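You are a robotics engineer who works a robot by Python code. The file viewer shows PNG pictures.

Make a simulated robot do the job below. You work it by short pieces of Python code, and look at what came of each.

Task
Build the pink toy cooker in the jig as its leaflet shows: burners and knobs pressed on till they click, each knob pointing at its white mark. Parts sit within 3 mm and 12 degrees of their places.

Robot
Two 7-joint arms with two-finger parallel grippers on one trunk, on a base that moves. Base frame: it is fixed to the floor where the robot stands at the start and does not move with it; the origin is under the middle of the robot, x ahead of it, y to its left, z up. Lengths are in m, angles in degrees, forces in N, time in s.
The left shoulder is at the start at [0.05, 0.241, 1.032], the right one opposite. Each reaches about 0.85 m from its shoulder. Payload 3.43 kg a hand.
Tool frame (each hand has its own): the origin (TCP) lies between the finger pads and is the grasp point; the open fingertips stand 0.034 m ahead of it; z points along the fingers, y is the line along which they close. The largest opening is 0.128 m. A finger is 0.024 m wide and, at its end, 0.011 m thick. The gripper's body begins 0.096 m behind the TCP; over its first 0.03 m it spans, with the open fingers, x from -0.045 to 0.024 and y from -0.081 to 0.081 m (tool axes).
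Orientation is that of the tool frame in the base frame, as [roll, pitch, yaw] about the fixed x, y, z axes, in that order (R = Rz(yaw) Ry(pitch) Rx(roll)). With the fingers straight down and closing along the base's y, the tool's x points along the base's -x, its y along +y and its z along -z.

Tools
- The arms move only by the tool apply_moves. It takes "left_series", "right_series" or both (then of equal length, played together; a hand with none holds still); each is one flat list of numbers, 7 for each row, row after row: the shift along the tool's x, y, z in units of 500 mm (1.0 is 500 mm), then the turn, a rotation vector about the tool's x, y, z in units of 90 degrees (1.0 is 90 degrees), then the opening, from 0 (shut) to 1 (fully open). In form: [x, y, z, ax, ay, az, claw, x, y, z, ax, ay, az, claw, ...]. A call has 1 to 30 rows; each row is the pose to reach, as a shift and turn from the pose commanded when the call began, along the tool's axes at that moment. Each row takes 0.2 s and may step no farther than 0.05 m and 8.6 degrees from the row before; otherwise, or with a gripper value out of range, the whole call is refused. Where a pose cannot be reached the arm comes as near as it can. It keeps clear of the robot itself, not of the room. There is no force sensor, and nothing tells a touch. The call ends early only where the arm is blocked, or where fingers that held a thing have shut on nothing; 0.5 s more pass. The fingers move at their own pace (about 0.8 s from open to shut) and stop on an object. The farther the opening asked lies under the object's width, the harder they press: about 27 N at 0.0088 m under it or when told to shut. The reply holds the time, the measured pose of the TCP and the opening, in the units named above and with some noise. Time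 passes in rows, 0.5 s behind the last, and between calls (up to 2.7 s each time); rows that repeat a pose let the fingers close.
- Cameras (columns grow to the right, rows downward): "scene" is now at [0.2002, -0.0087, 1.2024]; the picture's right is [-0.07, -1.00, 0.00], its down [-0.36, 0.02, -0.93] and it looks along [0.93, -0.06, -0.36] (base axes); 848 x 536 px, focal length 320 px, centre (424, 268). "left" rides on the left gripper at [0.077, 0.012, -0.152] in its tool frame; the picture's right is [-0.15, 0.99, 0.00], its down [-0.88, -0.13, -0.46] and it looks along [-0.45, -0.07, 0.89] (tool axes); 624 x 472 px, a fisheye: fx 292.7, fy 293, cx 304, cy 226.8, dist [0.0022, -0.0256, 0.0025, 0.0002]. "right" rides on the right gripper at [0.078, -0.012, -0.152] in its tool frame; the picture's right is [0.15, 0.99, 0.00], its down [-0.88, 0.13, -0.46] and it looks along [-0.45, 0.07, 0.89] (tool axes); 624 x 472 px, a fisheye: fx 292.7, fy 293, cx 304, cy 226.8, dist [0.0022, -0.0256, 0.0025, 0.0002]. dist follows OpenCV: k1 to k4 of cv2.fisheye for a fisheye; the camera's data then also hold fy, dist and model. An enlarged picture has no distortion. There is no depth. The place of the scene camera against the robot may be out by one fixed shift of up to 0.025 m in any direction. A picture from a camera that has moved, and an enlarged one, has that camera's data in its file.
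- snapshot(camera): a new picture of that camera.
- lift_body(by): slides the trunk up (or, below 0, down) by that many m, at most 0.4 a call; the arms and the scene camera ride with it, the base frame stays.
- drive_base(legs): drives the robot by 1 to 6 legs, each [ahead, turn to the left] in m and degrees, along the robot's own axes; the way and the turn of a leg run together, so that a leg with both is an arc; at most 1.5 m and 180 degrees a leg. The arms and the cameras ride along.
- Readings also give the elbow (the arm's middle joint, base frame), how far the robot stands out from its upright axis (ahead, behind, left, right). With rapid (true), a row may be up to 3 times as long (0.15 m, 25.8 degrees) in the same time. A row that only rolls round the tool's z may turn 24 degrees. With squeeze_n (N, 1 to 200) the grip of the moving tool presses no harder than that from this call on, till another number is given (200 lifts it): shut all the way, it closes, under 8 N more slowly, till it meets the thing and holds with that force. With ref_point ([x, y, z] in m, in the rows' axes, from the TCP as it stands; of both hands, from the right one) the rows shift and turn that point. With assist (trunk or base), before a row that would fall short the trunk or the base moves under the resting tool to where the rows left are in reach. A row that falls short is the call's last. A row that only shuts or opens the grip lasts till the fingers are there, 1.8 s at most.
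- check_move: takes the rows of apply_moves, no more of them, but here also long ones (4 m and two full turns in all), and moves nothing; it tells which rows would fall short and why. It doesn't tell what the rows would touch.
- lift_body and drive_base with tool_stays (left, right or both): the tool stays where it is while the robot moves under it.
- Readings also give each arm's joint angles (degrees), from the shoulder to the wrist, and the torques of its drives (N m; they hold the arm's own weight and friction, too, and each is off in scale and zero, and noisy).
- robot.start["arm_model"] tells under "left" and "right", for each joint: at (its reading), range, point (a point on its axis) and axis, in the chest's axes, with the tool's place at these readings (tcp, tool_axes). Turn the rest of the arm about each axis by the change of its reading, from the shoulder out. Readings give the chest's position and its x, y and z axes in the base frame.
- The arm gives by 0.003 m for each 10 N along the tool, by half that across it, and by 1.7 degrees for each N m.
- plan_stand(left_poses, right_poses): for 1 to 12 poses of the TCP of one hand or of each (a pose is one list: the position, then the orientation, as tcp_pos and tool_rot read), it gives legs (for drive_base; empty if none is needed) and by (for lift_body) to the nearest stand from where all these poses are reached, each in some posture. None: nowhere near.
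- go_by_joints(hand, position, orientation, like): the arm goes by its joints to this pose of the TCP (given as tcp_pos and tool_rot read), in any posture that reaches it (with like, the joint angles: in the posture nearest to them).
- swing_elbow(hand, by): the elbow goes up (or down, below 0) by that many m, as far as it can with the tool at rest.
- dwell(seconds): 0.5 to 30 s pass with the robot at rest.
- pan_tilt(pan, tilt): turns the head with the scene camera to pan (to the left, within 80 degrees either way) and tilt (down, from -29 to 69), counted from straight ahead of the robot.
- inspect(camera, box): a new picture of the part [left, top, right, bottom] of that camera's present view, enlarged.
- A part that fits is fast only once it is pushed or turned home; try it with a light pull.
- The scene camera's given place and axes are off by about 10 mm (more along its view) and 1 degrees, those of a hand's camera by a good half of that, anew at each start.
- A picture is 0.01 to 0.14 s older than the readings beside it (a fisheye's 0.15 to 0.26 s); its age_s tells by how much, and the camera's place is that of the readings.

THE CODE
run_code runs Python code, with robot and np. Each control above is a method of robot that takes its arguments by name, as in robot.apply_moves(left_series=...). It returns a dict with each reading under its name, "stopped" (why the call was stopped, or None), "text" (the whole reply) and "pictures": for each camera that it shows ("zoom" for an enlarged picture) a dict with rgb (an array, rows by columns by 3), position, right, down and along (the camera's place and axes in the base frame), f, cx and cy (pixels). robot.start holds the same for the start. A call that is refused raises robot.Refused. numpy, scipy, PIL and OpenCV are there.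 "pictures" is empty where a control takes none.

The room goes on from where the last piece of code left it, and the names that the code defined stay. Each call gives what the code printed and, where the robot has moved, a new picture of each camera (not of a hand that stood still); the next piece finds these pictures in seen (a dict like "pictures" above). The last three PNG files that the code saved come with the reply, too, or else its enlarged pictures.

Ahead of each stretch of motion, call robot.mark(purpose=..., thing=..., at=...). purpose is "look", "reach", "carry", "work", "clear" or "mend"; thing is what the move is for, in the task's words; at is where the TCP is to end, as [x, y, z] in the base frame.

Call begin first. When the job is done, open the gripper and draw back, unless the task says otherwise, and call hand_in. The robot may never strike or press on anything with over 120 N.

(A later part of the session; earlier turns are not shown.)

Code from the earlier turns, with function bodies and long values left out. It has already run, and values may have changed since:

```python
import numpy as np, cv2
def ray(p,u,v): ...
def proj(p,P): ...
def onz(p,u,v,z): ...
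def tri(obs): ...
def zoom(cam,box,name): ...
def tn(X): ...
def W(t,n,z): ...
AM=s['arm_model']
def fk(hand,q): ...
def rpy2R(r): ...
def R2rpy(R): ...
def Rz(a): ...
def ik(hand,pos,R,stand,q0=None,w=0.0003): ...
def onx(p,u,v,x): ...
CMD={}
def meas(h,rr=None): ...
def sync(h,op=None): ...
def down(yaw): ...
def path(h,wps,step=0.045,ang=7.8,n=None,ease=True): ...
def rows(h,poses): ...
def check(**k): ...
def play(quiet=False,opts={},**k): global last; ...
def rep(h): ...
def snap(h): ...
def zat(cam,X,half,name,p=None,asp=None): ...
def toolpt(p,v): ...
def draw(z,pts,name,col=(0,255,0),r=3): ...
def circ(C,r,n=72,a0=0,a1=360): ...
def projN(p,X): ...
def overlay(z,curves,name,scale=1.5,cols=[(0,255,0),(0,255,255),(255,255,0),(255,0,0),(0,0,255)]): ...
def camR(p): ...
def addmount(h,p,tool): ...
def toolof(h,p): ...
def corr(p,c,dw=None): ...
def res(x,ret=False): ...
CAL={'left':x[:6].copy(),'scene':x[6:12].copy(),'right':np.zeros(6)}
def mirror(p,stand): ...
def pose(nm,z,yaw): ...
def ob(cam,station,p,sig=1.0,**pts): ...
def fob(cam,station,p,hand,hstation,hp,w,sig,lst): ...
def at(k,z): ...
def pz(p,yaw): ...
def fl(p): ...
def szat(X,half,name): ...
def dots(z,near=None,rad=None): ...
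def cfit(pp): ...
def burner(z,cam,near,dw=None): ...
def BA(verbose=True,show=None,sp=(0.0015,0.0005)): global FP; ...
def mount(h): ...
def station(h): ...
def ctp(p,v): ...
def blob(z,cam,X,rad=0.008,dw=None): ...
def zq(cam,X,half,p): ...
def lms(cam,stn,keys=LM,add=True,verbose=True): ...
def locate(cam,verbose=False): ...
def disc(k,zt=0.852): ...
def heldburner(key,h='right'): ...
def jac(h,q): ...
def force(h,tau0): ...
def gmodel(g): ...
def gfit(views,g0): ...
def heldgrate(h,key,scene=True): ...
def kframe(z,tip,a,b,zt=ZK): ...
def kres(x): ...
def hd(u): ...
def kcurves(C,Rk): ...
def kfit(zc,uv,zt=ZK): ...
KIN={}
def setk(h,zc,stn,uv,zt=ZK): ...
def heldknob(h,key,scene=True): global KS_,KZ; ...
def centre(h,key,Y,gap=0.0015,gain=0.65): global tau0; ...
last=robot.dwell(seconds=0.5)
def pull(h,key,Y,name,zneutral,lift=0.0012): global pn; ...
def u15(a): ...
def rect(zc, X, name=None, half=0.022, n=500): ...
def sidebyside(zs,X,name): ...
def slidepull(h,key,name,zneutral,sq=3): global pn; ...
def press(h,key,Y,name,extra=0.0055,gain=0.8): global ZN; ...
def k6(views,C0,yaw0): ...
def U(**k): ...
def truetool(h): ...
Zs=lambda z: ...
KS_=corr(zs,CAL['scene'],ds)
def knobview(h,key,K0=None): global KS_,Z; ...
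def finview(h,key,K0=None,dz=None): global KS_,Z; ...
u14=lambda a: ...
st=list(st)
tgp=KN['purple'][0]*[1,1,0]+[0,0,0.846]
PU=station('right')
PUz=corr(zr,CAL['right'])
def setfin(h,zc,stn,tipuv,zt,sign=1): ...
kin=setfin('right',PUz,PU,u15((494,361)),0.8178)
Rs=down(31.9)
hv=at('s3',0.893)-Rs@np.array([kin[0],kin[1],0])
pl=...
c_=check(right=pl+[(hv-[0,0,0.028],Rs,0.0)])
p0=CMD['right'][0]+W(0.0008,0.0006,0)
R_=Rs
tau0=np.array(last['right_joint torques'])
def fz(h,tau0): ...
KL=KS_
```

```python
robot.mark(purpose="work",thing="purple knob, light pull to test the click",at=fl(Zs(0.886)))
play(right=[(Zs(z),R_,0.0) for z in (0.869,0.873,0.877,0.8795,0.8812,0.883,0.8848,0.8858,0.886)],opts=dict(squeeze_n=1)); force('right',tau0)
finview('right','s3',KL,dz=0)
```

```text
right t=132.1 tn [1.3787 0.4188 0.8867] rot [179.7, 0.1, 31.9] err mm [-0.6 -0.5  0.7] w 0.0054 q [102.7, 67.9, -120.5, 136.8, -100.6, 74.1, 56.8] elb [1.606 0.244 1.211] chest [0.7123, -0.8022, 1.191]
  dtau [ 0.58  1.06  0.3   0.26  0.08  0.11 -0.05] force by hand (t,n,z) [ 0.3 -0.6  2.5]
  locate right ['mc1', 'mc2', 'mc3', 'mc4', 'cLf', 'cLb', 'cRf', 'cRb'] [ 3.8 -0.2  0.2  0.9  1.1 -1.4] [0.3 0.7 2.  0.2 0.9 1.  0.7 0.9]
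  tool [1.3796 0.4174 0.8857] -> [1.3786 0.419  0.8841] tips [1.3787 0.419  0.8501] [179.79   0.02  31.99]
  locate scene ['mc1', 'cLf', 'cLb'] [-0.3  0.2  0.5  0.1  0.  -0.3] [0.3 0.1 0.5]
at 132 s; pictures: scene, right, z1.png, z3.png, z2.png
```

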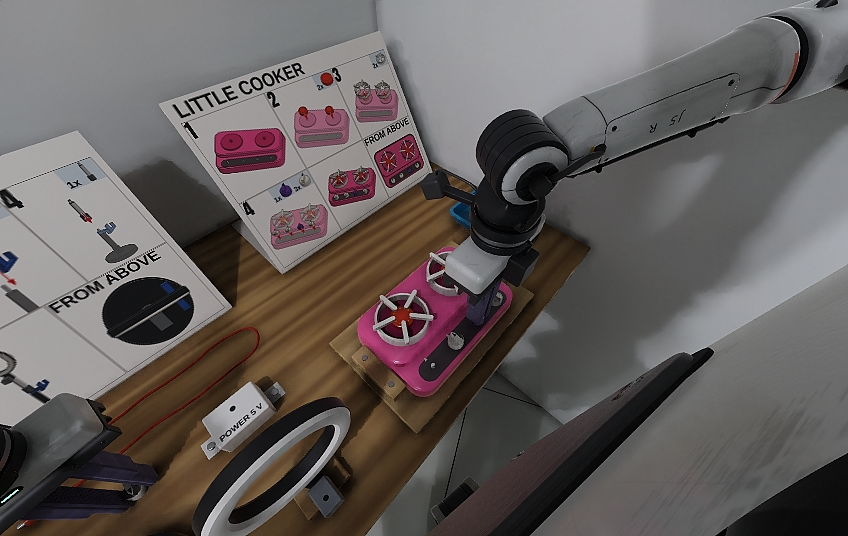

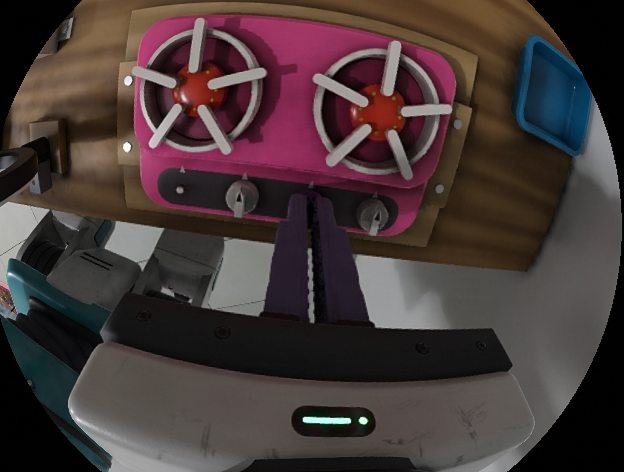

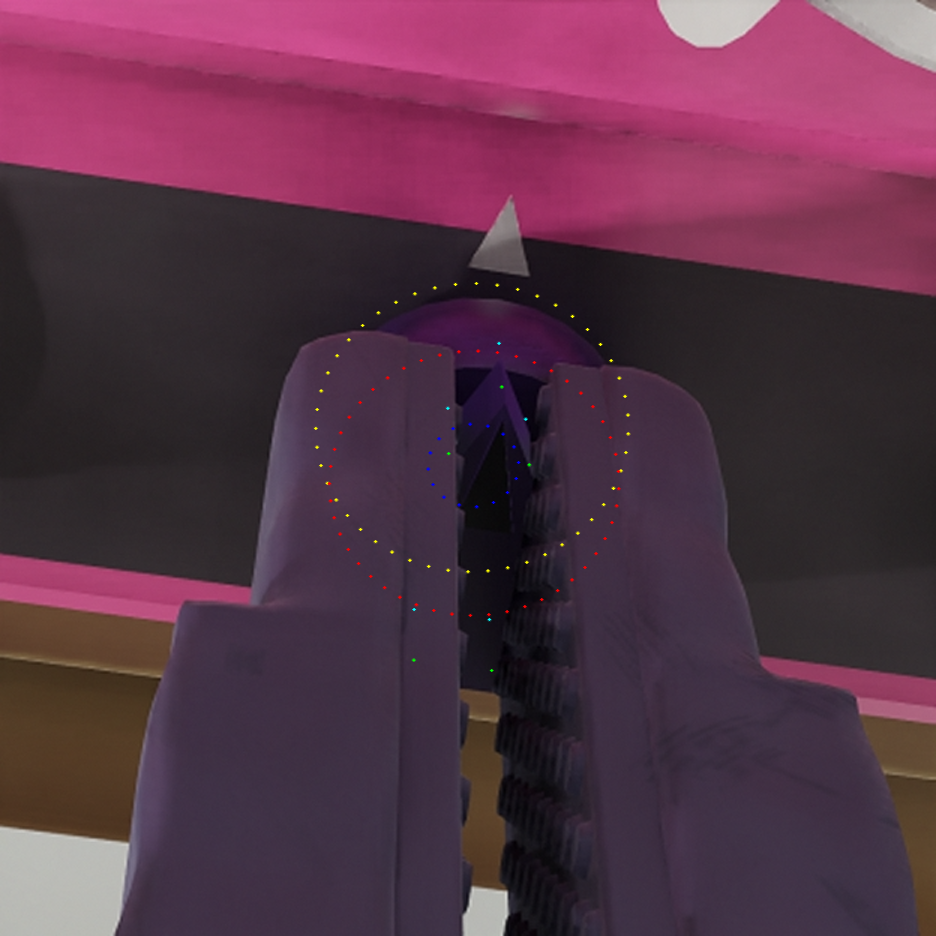

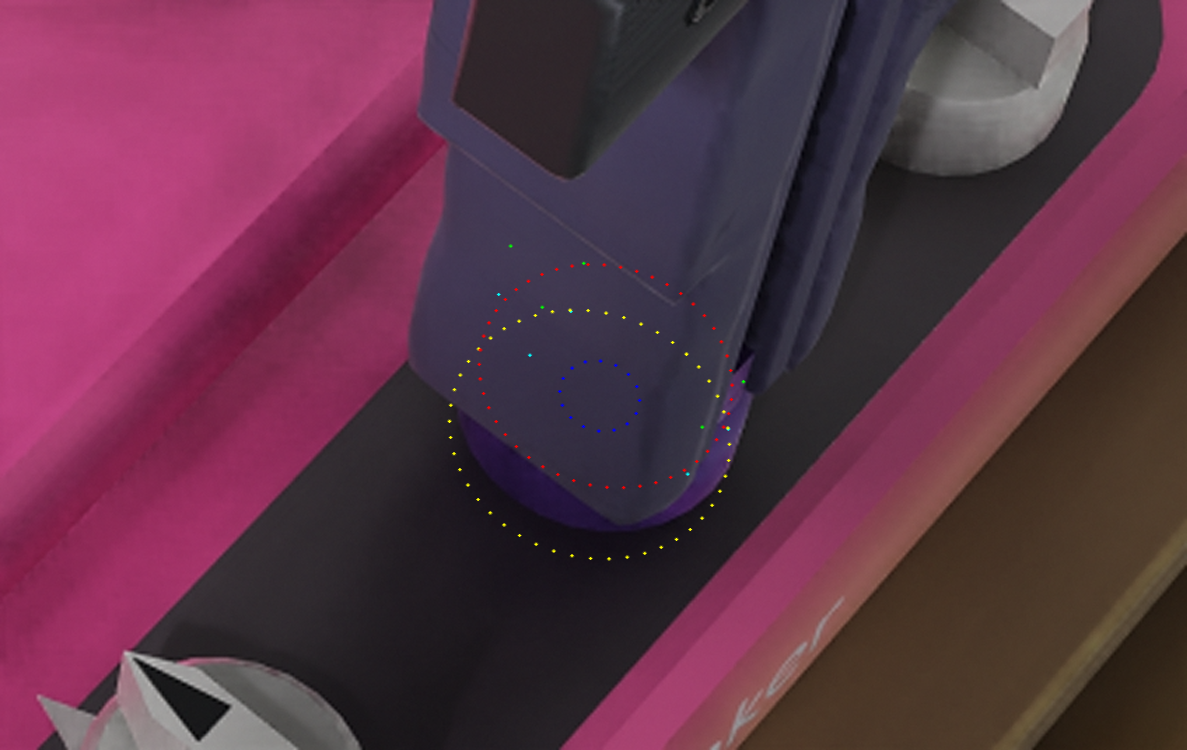

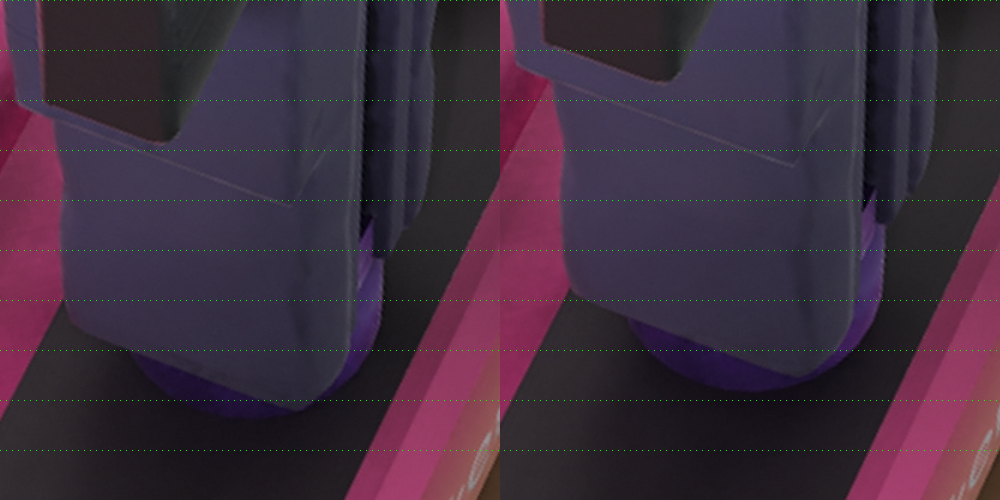

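```python
robot.mark(purpose="mend",thing="purple knob, lifted clear to press again",at=fl(Zs(0.8895)))
play(right=[(Zs(z),R_,0.0) for z in (0.892,0.902,0.903,0.897,0.892,0.8902,0.8898)],opts=dict(squeeze_n=2))
tau0=np.array(last['right_joint torques'])
PU=station('right'); zr=zat('right',ctp(PU,[0,0,0.034]),45,'z1.png',corr(PU,CAL['right'])); PUz=corr(zr,CAL['right'])
KIN['right']=(KIN['right'][0]+camR(PUz).T@np.array([0,0,0.0016]),KIN['right'][1])
Y=heldknob('right','s3')
```

```text
right t=134.0 tn [1.3786 0.4198 0.8903] rot [179.7, 0.1, 31.9] err mm [-0.7  0.5  0.5] w 0.0054 q [102.6, 68.1, -119.5, 137.0, -100.0, 74.8, 56.6] elb [1.607 0.244 1.215] chest [0.7123, -0.8022, 1.191]
  cam-tool [1.3782 0.4182 0.8898] err [-1.2 -1.1 -0. ] [179.68   0.15  31.99]
  cam-tool [1.3782 0.4182 0.8898] err [-1.2 -1.1 -0. ] [179.68   0.15  31.99]
  locate right ['mc1', 'mc2', 'mc4', 'cLf', 'cLb', 'cRf', 'cRb'] [ 2.3 -0.4  0.3  1.8  0.6 -0.9] [0.1 0.9 0.5 0.8 1.2 0.6 0.6]
knob top [1.3782 0.4209 0.8625] bottom off seat mm [-0.07  1.69  7.96] rpy [-0.12 -0.22 32.  ]
  locate scene ['mc1', 'cLf', 'cLb'] [-0.1  0.2  0.4  0.1  0.1 -0.2] [0.3 0.1 0.4]
at 134 s; pictures: scene, right, z1.png, z3.png
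```

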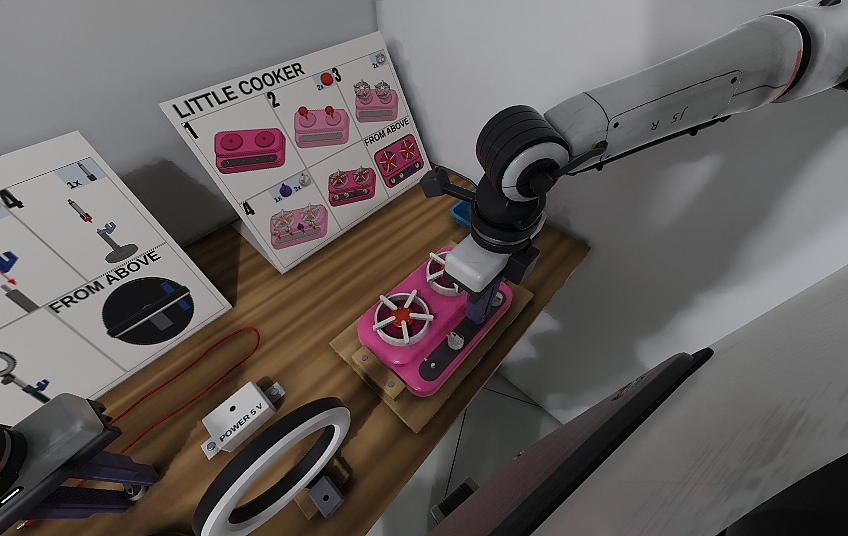

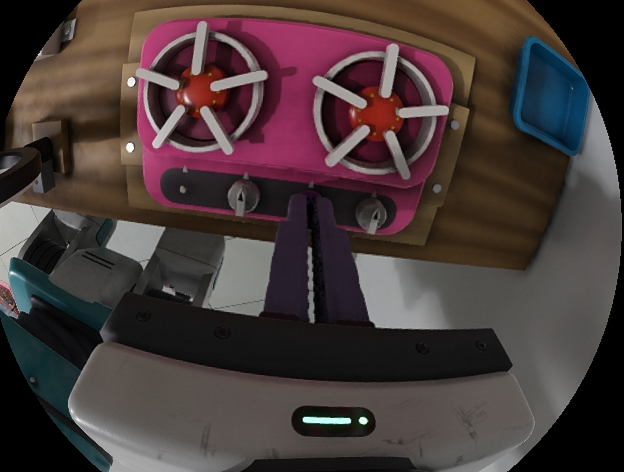

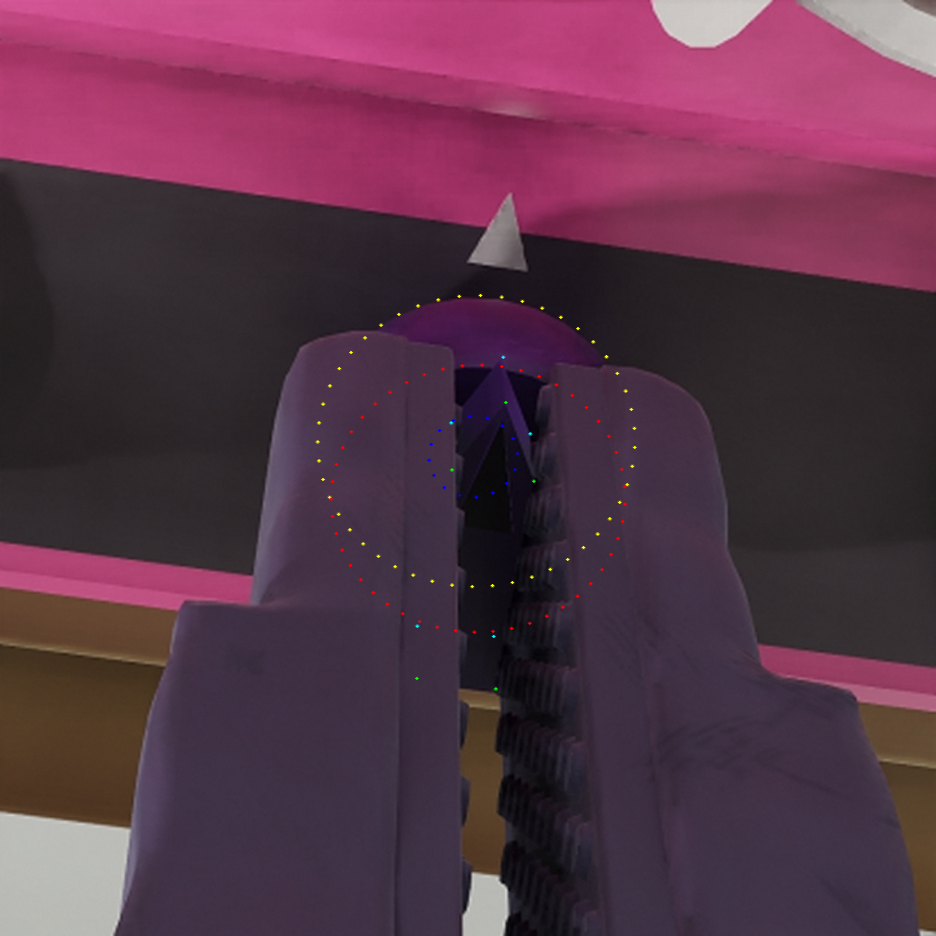

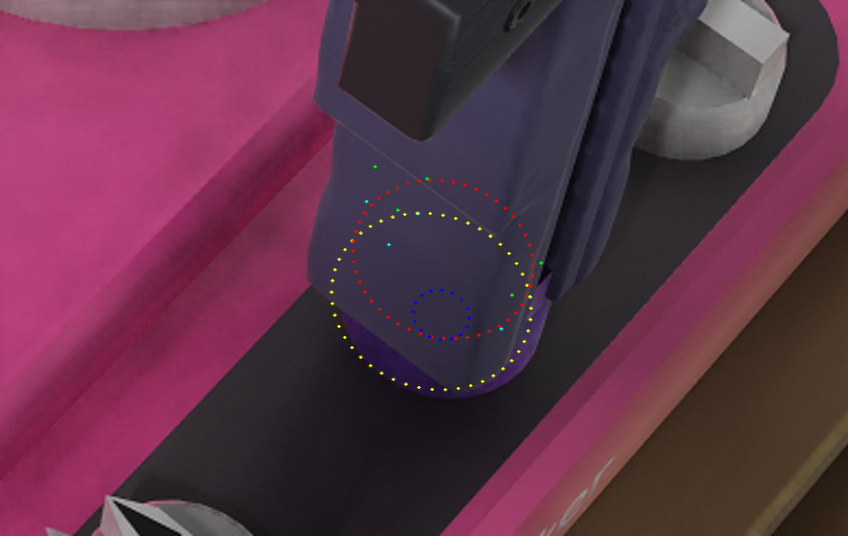

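```python
p0=p0+W(0,-0.0003,0)
robot.mark(purpose="work",thing="purple knob, pressed on the third shaft",at=fl(Zs(0.8803)))
play(right=[(Zs(z),R_,0.0) for z in (0.8882,0.8868,0.886)]); fz('right',tau0)
Y=heldknob('right','s3')
```

```text
right t=134.9 tn [1.3795 0.4187 0.8868] rot [179.7, 0.2, 31.9] err mm [ 0.1 -0.3  0.8] w 0.0054 q [102.0, 68.1, -119.8, 136.8, -100.8, 74.3, 56.6] elb [1.604 0.245 1.206] chest [0.7123, -0.8022, 1.191]
  force [-0.2  0.1 -1.4]
  cam-tool [1.3792 0.4173 0.8847] err [-0.1 -1.7 -1.3] [179.77   0.21  32.04]
  locate right ['mc1', 'mc2', 'mc3', 'mc4', 'cLf', 'cLb', 'cRf', 'cRb'] [ 1.5 -0.5 -0.7  1.3  0.9  0.3] [0.3 0.5 2.  0.3 0.9 1.1 0.8 0.6]
knob top [1.3788 0.4196 0.8586] bottom off seat mm [0.44 0.4  4.1 ] rpy [-0.08 -0.14 32.  ]
  locate scene ['mc1', 'cLf', 'cLb'] [-0.2  0.2  0.4  0.   0.  -0.2] [0.4 0.1 0.4]
at 135 s; pictures: scene, right, z1.png, z3.png
```

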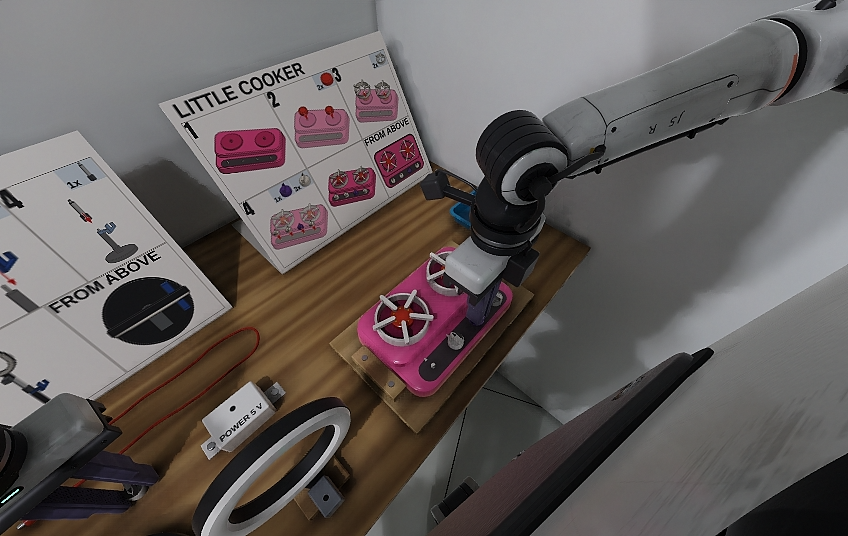

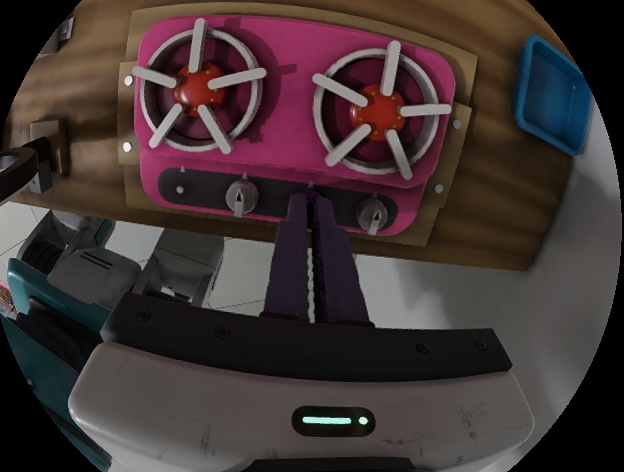

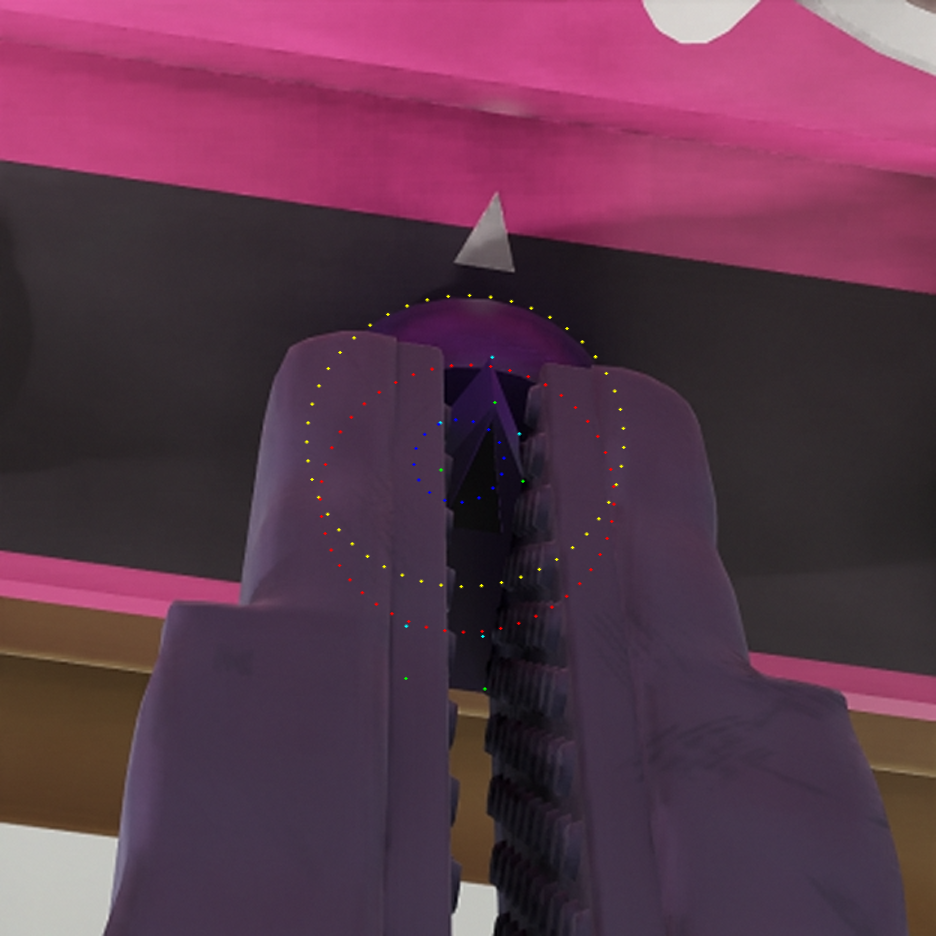

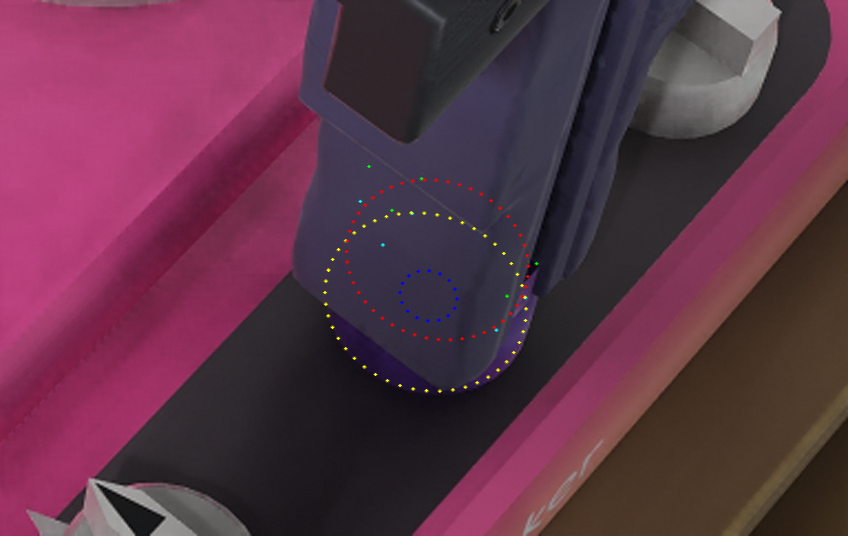

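```python
tau0=np.array(last['right_joint torques'])
play(right=[(Zs(z),R_,0.0) for z in (0.884,0.8825,0.881,0.8797,0.8785,0.8775)],opts=dict(squeeze_n=1)); force('right',tau0)
KP40=KL; finview('right','s3',KP40,dz=0); KL=KS_
```

```text
right t=136.2 tn [1.3787 0.4175 0.8824] rot [179.9, 0.0, 32.0] err mm [-0.6 -1.5  4.9] w 0.0055 q [101.2, 68.2, -120.0, 136.6, -101.8, 73.6, 56.7] elb [1.605 0.243 1.205] chest [0.7119, -0.8038, 1.1906]
  dtau [-2.46 -0.67 -2.   -0.43 -0.05  0.05  0.  ] force by hand (t,n,z) [ 0.1  0.  -9. ]
  locate right ['mc1', 'mc2', 'mc3', 'mc4', 'cLf', 'cLb', 'cRf', 'cRb'] [ 2.5 -0.2  3.   1.8  0.  -0.3] [0.2 0.8 1.7 0.3 0.7 1.1 0.9 0.5]
  tool [1.3776 0.4171 0.8806] -> [1.3785 0.4189 0.8802] tips [1.3785 0.419  0.8462] [179.94  -0.11  32.07]
  locate scene ['mc1', 'cLf', 'cLb'] [-0.1  0.2  0.4  0.   0.  -0.2] [0.3 0.1 0.2]
at 136 s; pictures: scene, right, z1.png, z3.png, z2.png
```

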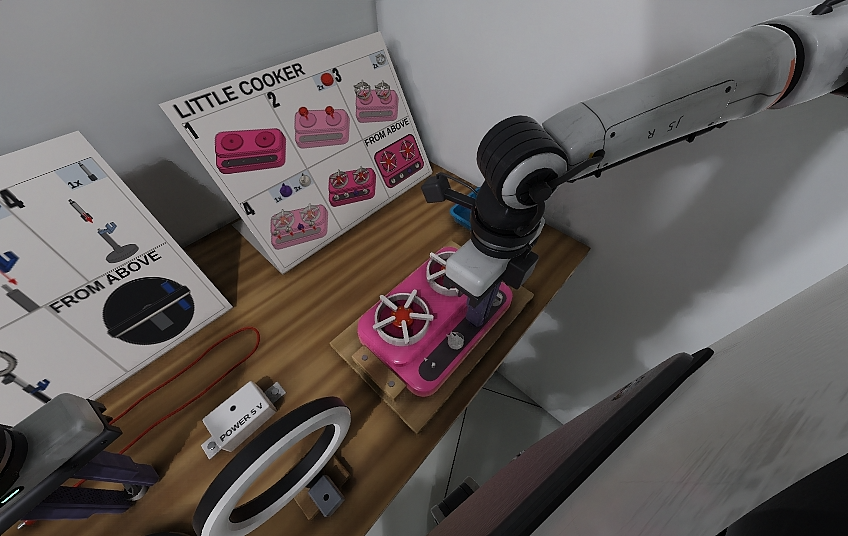

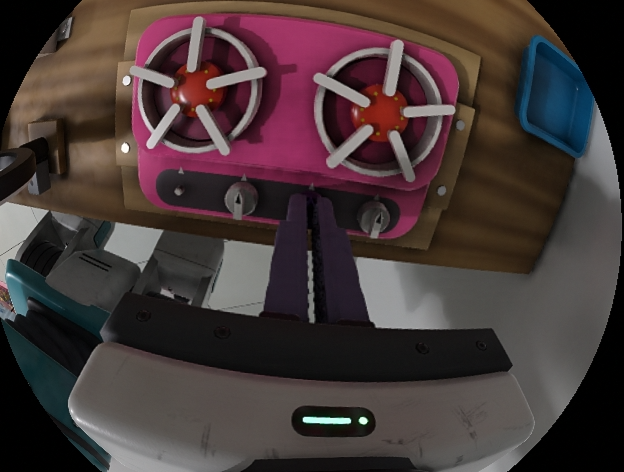

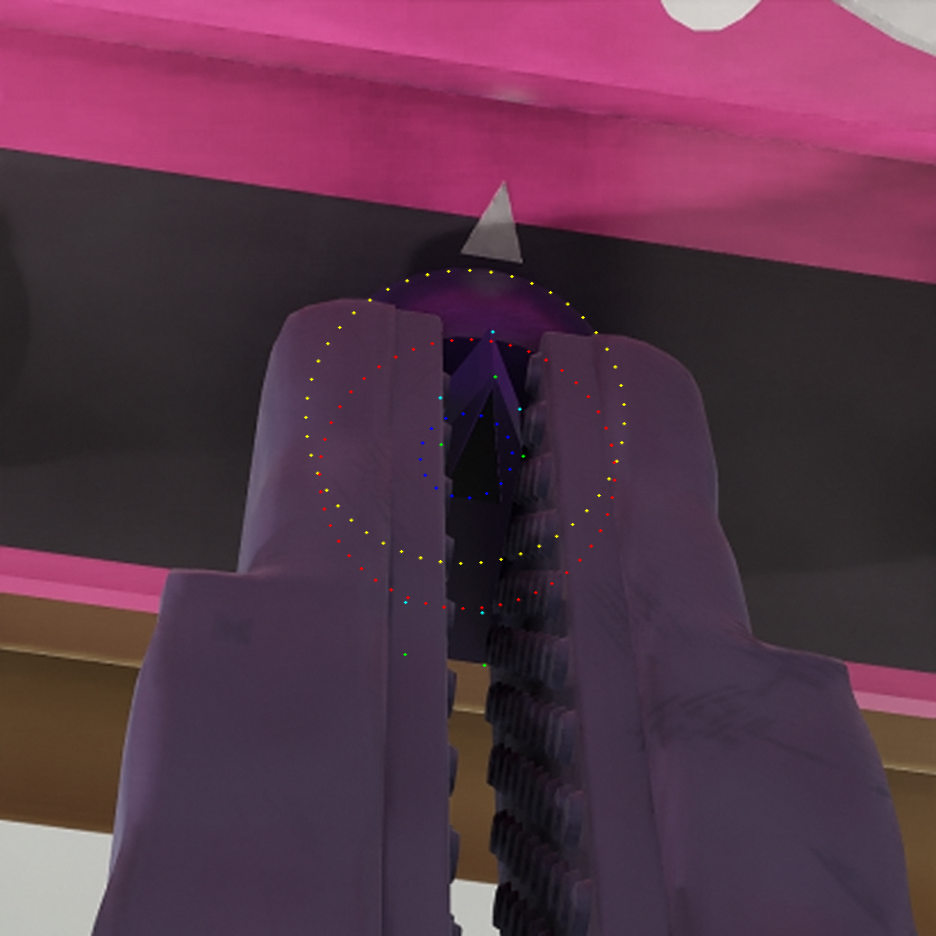

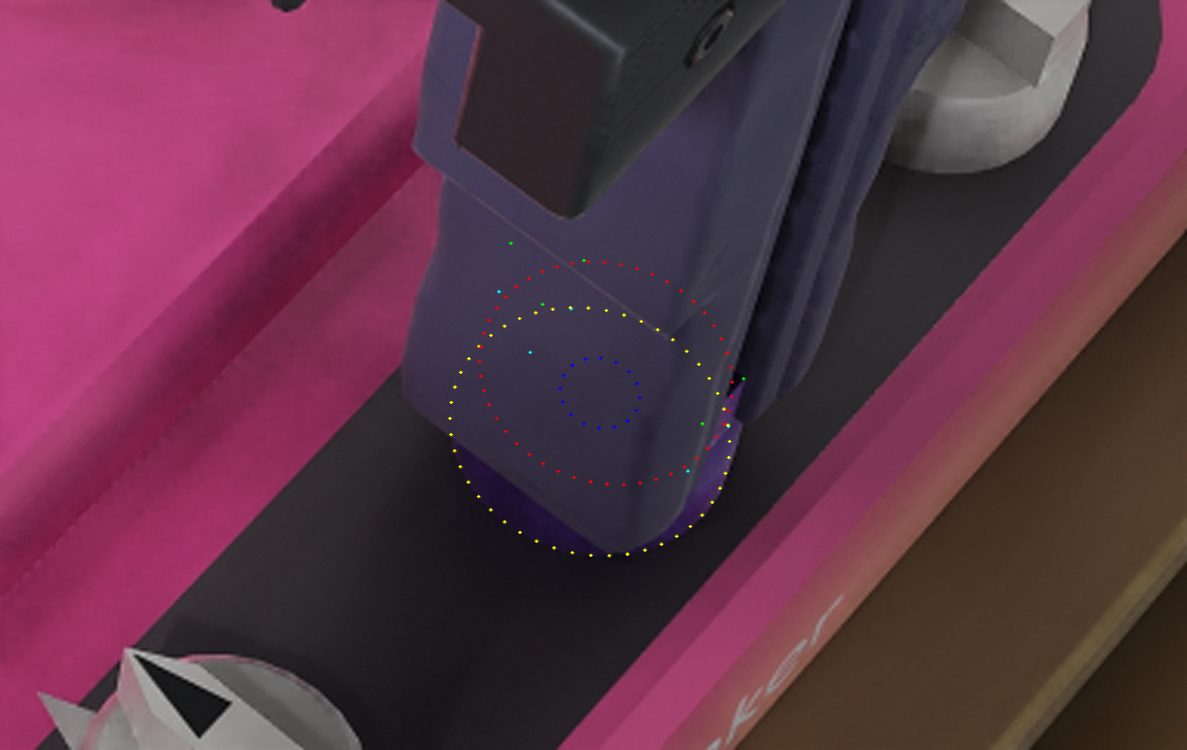

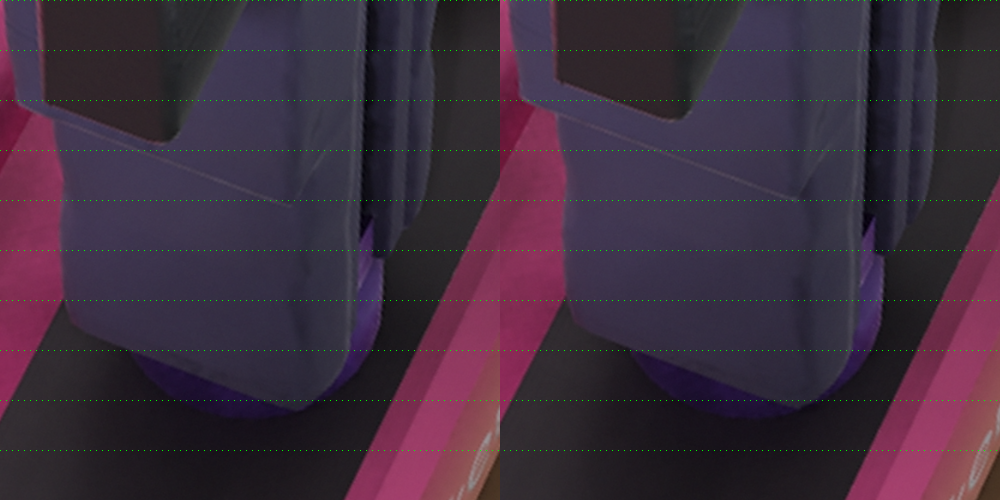

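```python
robot.mark(purpose="work",thing="purple knob, light pull to test the click",at=fl(Zs(0.885)))
play(right=[(Zs(z),R_,0.0) for z in (0.879,0.8805,0.882,0.8835,0.8848,0.885)]); force('right',tau0)
finview('right','s3',KL,dz=0)
```

```text
right t=137.7 tn [1.379  0.4176 0.8854] rot [179.8, 0.3, 32.1] err mm [-0.3 -1.4  0.4] w 0.0056 q [101.5, 68.2, -119.5, 136.8, -100.8, 74.4, 56.6] elb [1.607 0.245 1.208] chest [0.7121, -0.8032, 1.1913]
  dtau [ 1.85  0.38  1.08 -0.93 -0.17  0.57 -0.07] force by hand (t,n,z) [ 2.8 -0.2  5.7]
  locate right ['mc1', 'mc2', 'mc4', 'cLf', 'cLb', 'cRf', 'cRb'] [ 5.2 -0.5  0.4  1.2  0.6 -3. ] [0.4 0.6 0.3 0.6 1.4 0.7 0.3]
  tool [1.379  0.4166 0.8856] -> [1.3786 0.4184 0.8823] tips [1.3785 0.4184 0.8483] [-179.96    0.13   32.02]
  locate scene ['mc1', 'cLf', 'cLb'] [-0.2  0.1  0.5  0.1  0.  -0.2] [0.4 0.1 0.4]
at 138 s; pictures: scene, right, z1.png, z3.png, z2.png
```

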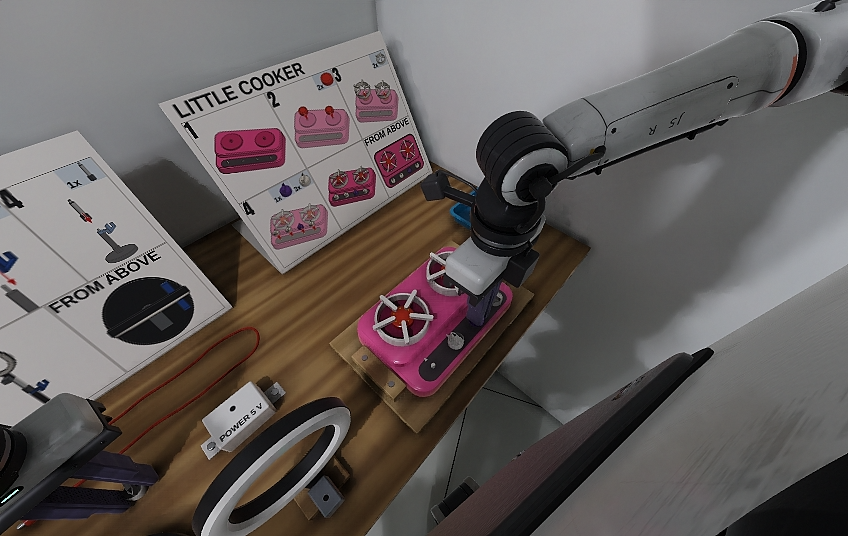

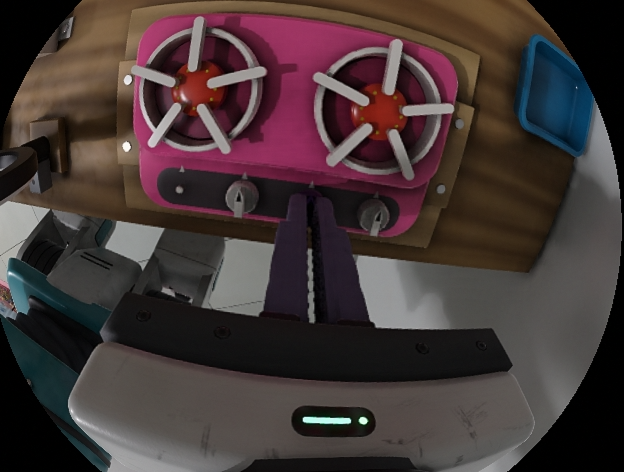

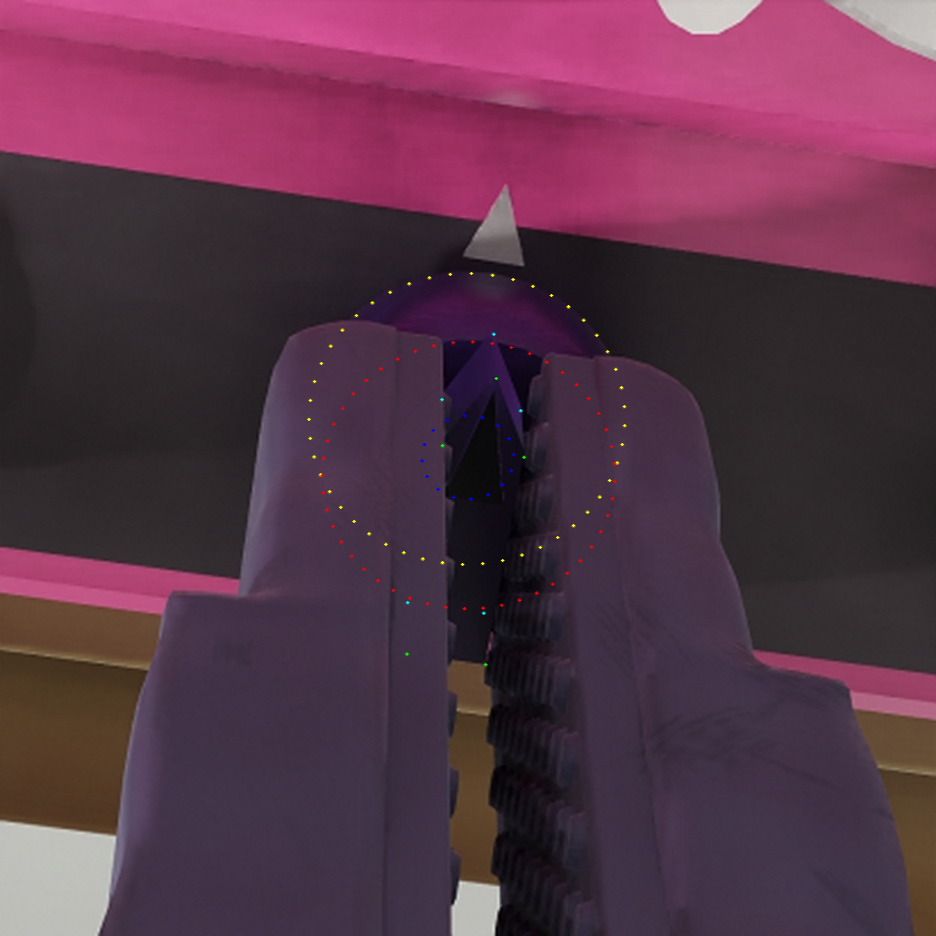

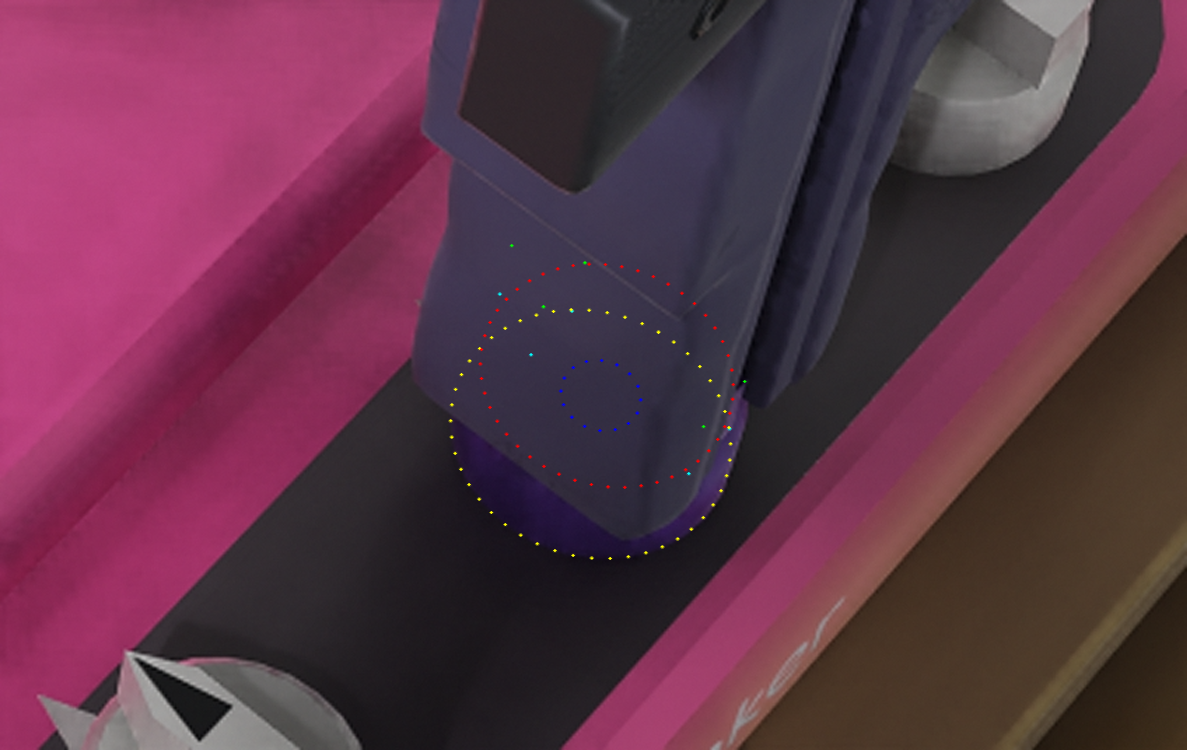

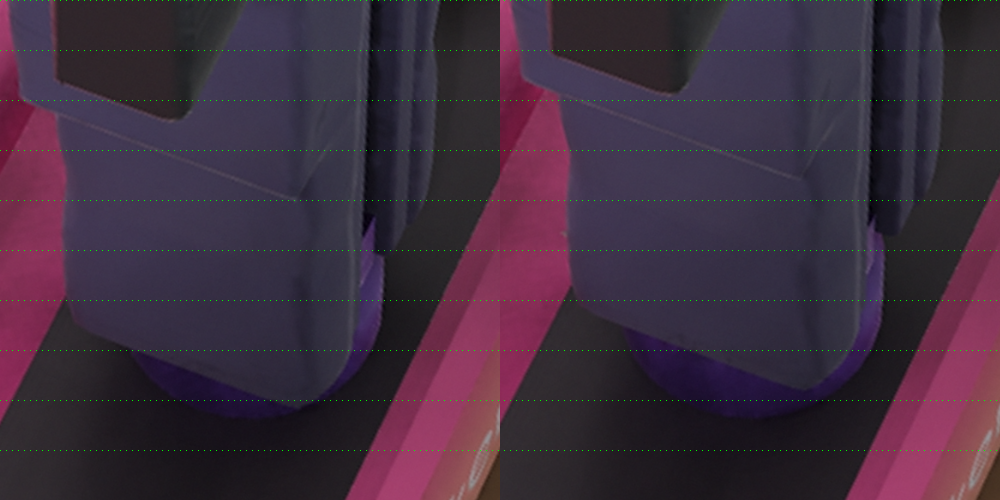

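```python
robot.mark(purpose="work",thing="purple knob, light pull to test the click",at=fl(Zs(0.8882)))
play(right=[(Zs(z)+W(dt,0,0),R_,0.0) for z,dt in ((0.8858,-0.0003),(0.8866,-0.0006),(0.8874,-0.0008),(0.888,-0.001),(0.8882,-0.001))]); force('right',tau0)
finview('right','s3',KL,dz=0)
```

```text
right t=138.8 tn [1.3797 0.4175 0.8879] rot [180.0, 0.1, 32.0] err mm [ 1.4 -1.5 -0.3] w 0.0055 q [101.7, 68.5, -119.3, 137.0, -100.7, 74.5, 56.5] elb [1.609 0.243 1.207] chest [0.7122, -0.8033, 1.1913]
  dtau [ 1.58 -0.4   0.86 -0.19 -0.04  0.32 -0.01] force by hand (t,n,z) [ 1.3 -0.4  5. ]
  locate right ['mc1', 'mc2', 'mc4', 'cLf', 'cRf', 'cRb'] [ 1.2 -0.5  0.5  2.6  2.  -0.4] [0.2 0.6 0.4 0.4 0.7 0.4]
  tool [1.3789 0.4149 0.8854] -> [1.3785 0.4183 0.8849] tips [1.3785 0.4183 0.8509] [179.94   0.02  31.99]
  locate scene ['mc1', 'cLf', 'cLb'] [-0.2  0.2  0.4  0.1 -0.  -0.2] [0.3 0.1 0.4]
at 139 s; pictures: scene, z1.png, z3.png, z2.png
```

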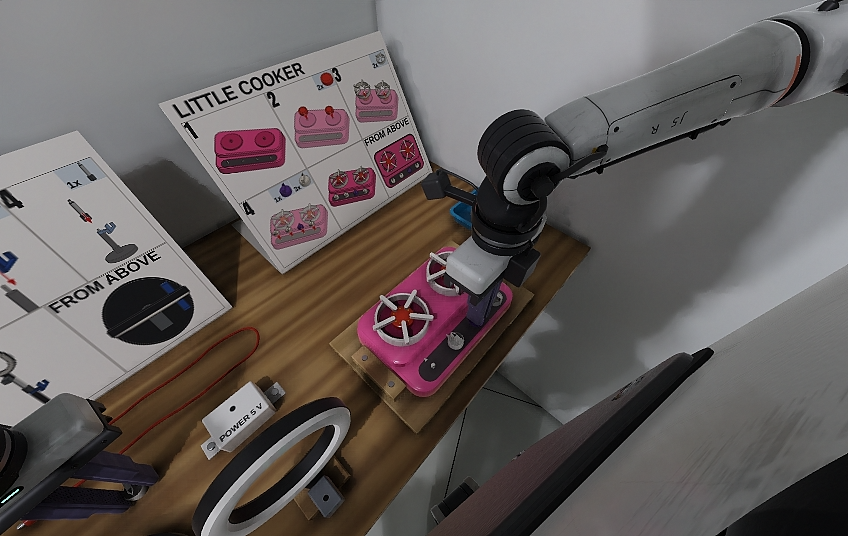

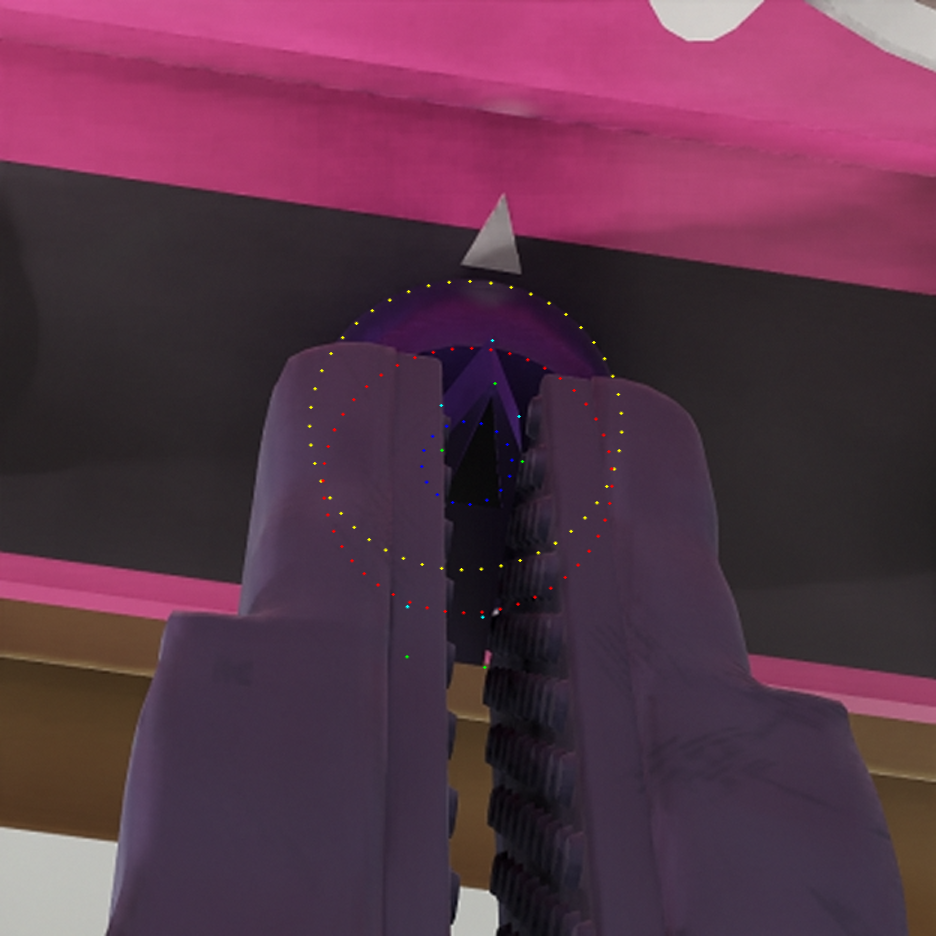

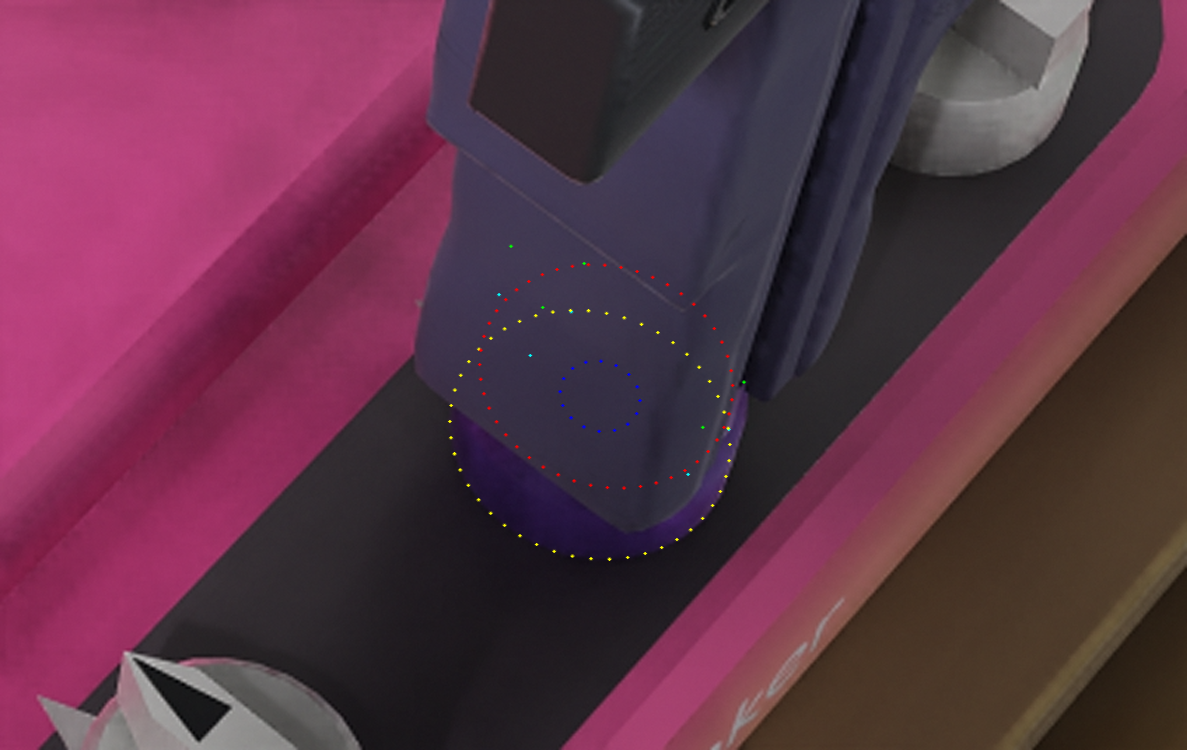

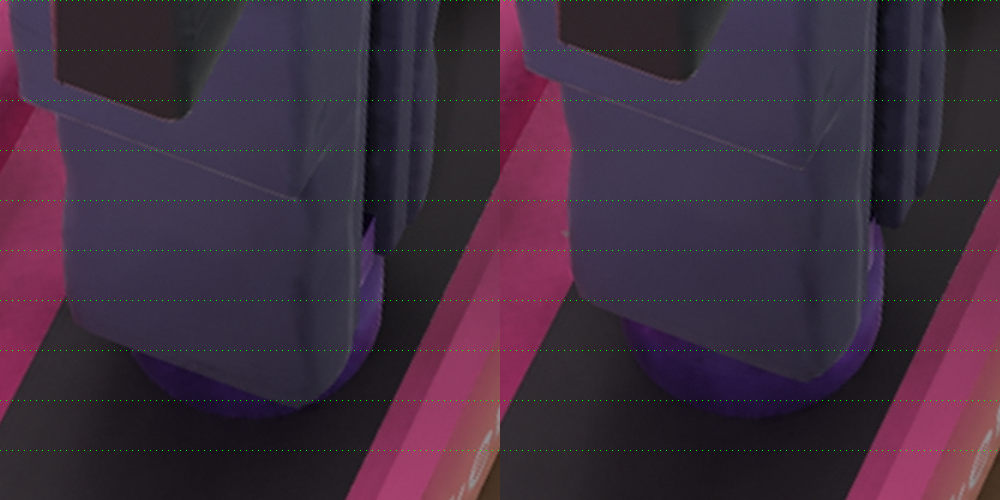

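```python
st[3]=last['chest position'][2]
pc0=CMD['right'][0].copy(); park=W(1.505,0.47,0.96)
q=np.array(last['right_joint angles'])
for p_ in (pc0+[0,0,0.03],(pc0+park)/2+[0,0,0.02],park):
    q,e1,e2,pts=ik('right',p_,R_,st,q); print(q.round(0),round(e1,4),[tn(x).round(3) for x in pts[2:]])
q=np.array(last['left_joint angles'])
LW=[(W(0.935,0.593,0.885),222),(W(0.99,0.60,0.935),250),(W(1.12,0.595,0.945),305),(W(1.235,0.55,0.935),355),(W(1.274,0.45,0.925),386),(at('s1',0.886),391.9),(at('s1',0.87),391.9)]
for p_,y_ in LW:
    q,e1,e2,pts=ik('left',p_,down(y_),st,q); print(q.round(0),round(e1,4),[tn(x).round(3) for x in pts[2:]])
print(AM['left']['range'])
```

```text
[ 106.   70. -116.  138.  -95.   78.   55.] 0.0 [array([1.395, 0.189, 1.2  ]), array([1.608, 0.235, 1.217]), array([1.542, 0.305, 1.196]), array([1.378, 0.419, 1.154]), array([1.378, 0.419, 1.099])]
[ 110.   76. -114.  129.  -89.   83.   39.] 0.0 [array([1.396, 0.179, 1.199]), array([1.612, 0.199, 1.214]), array([1.568, 0.286, 1.204]), array([1.442, 0.444, 1.18 ]), array([1.442, 0.444, 1.125])]
[ 111.   78. -113.  117.  -87.   86.   25.] 0.0 [array([1.396, 0.176, 1.198]), array([1.613, 0.19 , 1.214]), array([1.591, 0.285, 1.209]), array([1.505, 0.47 , 1.196]), array([1.505, 0.47 , 1.141])]
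[ 84.  53. -97. 121. -99.  82. -88.] 0.0 [array([0.772, 0.353, 1.186]), array([0.645, 0.53 , 1.168]), array([0.735, 0.563, 1.151]), array([0.935, 0.593, 1.121]), array([0.935, 0.593, 1.066])]
[ 89.  43. -93. 117. -92.  87. -56.] 0.0 [array([0.785, 0.363, 1.19 ]), array([0.692, 0.56 , 1.186]), array([0.787, 0.587, 1.181]), array([0.99 , 0.6  , 1.171]), array([0.99 , 0.6  , 1.116])]
[ 90.  19. -91. 100. -91.  89.   7.] 0.0 [array([0.823, 0.376, 1.191]), array([0.819, 0.593, 1.188]), array([0.916, 0.607, 1.186]), array([1.12 , 0.595, 1.181]), array([1.12 , 0.595, 1.126])]
[ 88.  -3. -91.  83. -92.  88.  62.] 0.0 [array([0.858, 0.373, 1.188]), array([0.936, 0.576, 1.18 ]), array([1.033, 0.581, 1.177]), array([1.235, 0.55 , 1.171]), array([1.235, 0.55 , 1.116])]
[ 86. -14. -92.  86. -94.  88. 107.] 0.0 [array([0.875, 0.366, 1.185]), array([0.991, 0.55 , 1.17 ]), array([1.087, 0.53 , 1.166]), array([1.274, 0.45 , 1.161]), array([1.274, 0.45 , 1.106])]
[ 82. -17. -97.  87. -97.  85. 117.] 0.0 [array([0.879, 0.363, 1.179]), array([1.004, 0.539, 1.149]), array([1.098, 0.513, 1.138]), array([1.279, 0.419, 1.122]), array([1.278, 0.419, 1.067])]
[ 80. -18. -98.  86. -99.  84. 117.] 0.0 [array([0.879, 0.362, 1.177]), array([1.004, 0.537, 1.141]), array([1.098, 0.511, 1.127]), array([1.279, 0.419, 1.106]), array([1.278, 0.419, 1.051])]
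[[-66.0, 170.0], [-23.0, 147.0], [-147.0, 147.0], [2.0, 144.0], [-164.0, 164.0], [-115.0, 115.0], [-172.0, 172.0]]
at 139 s; pictures: none, as the robot has not moved
```

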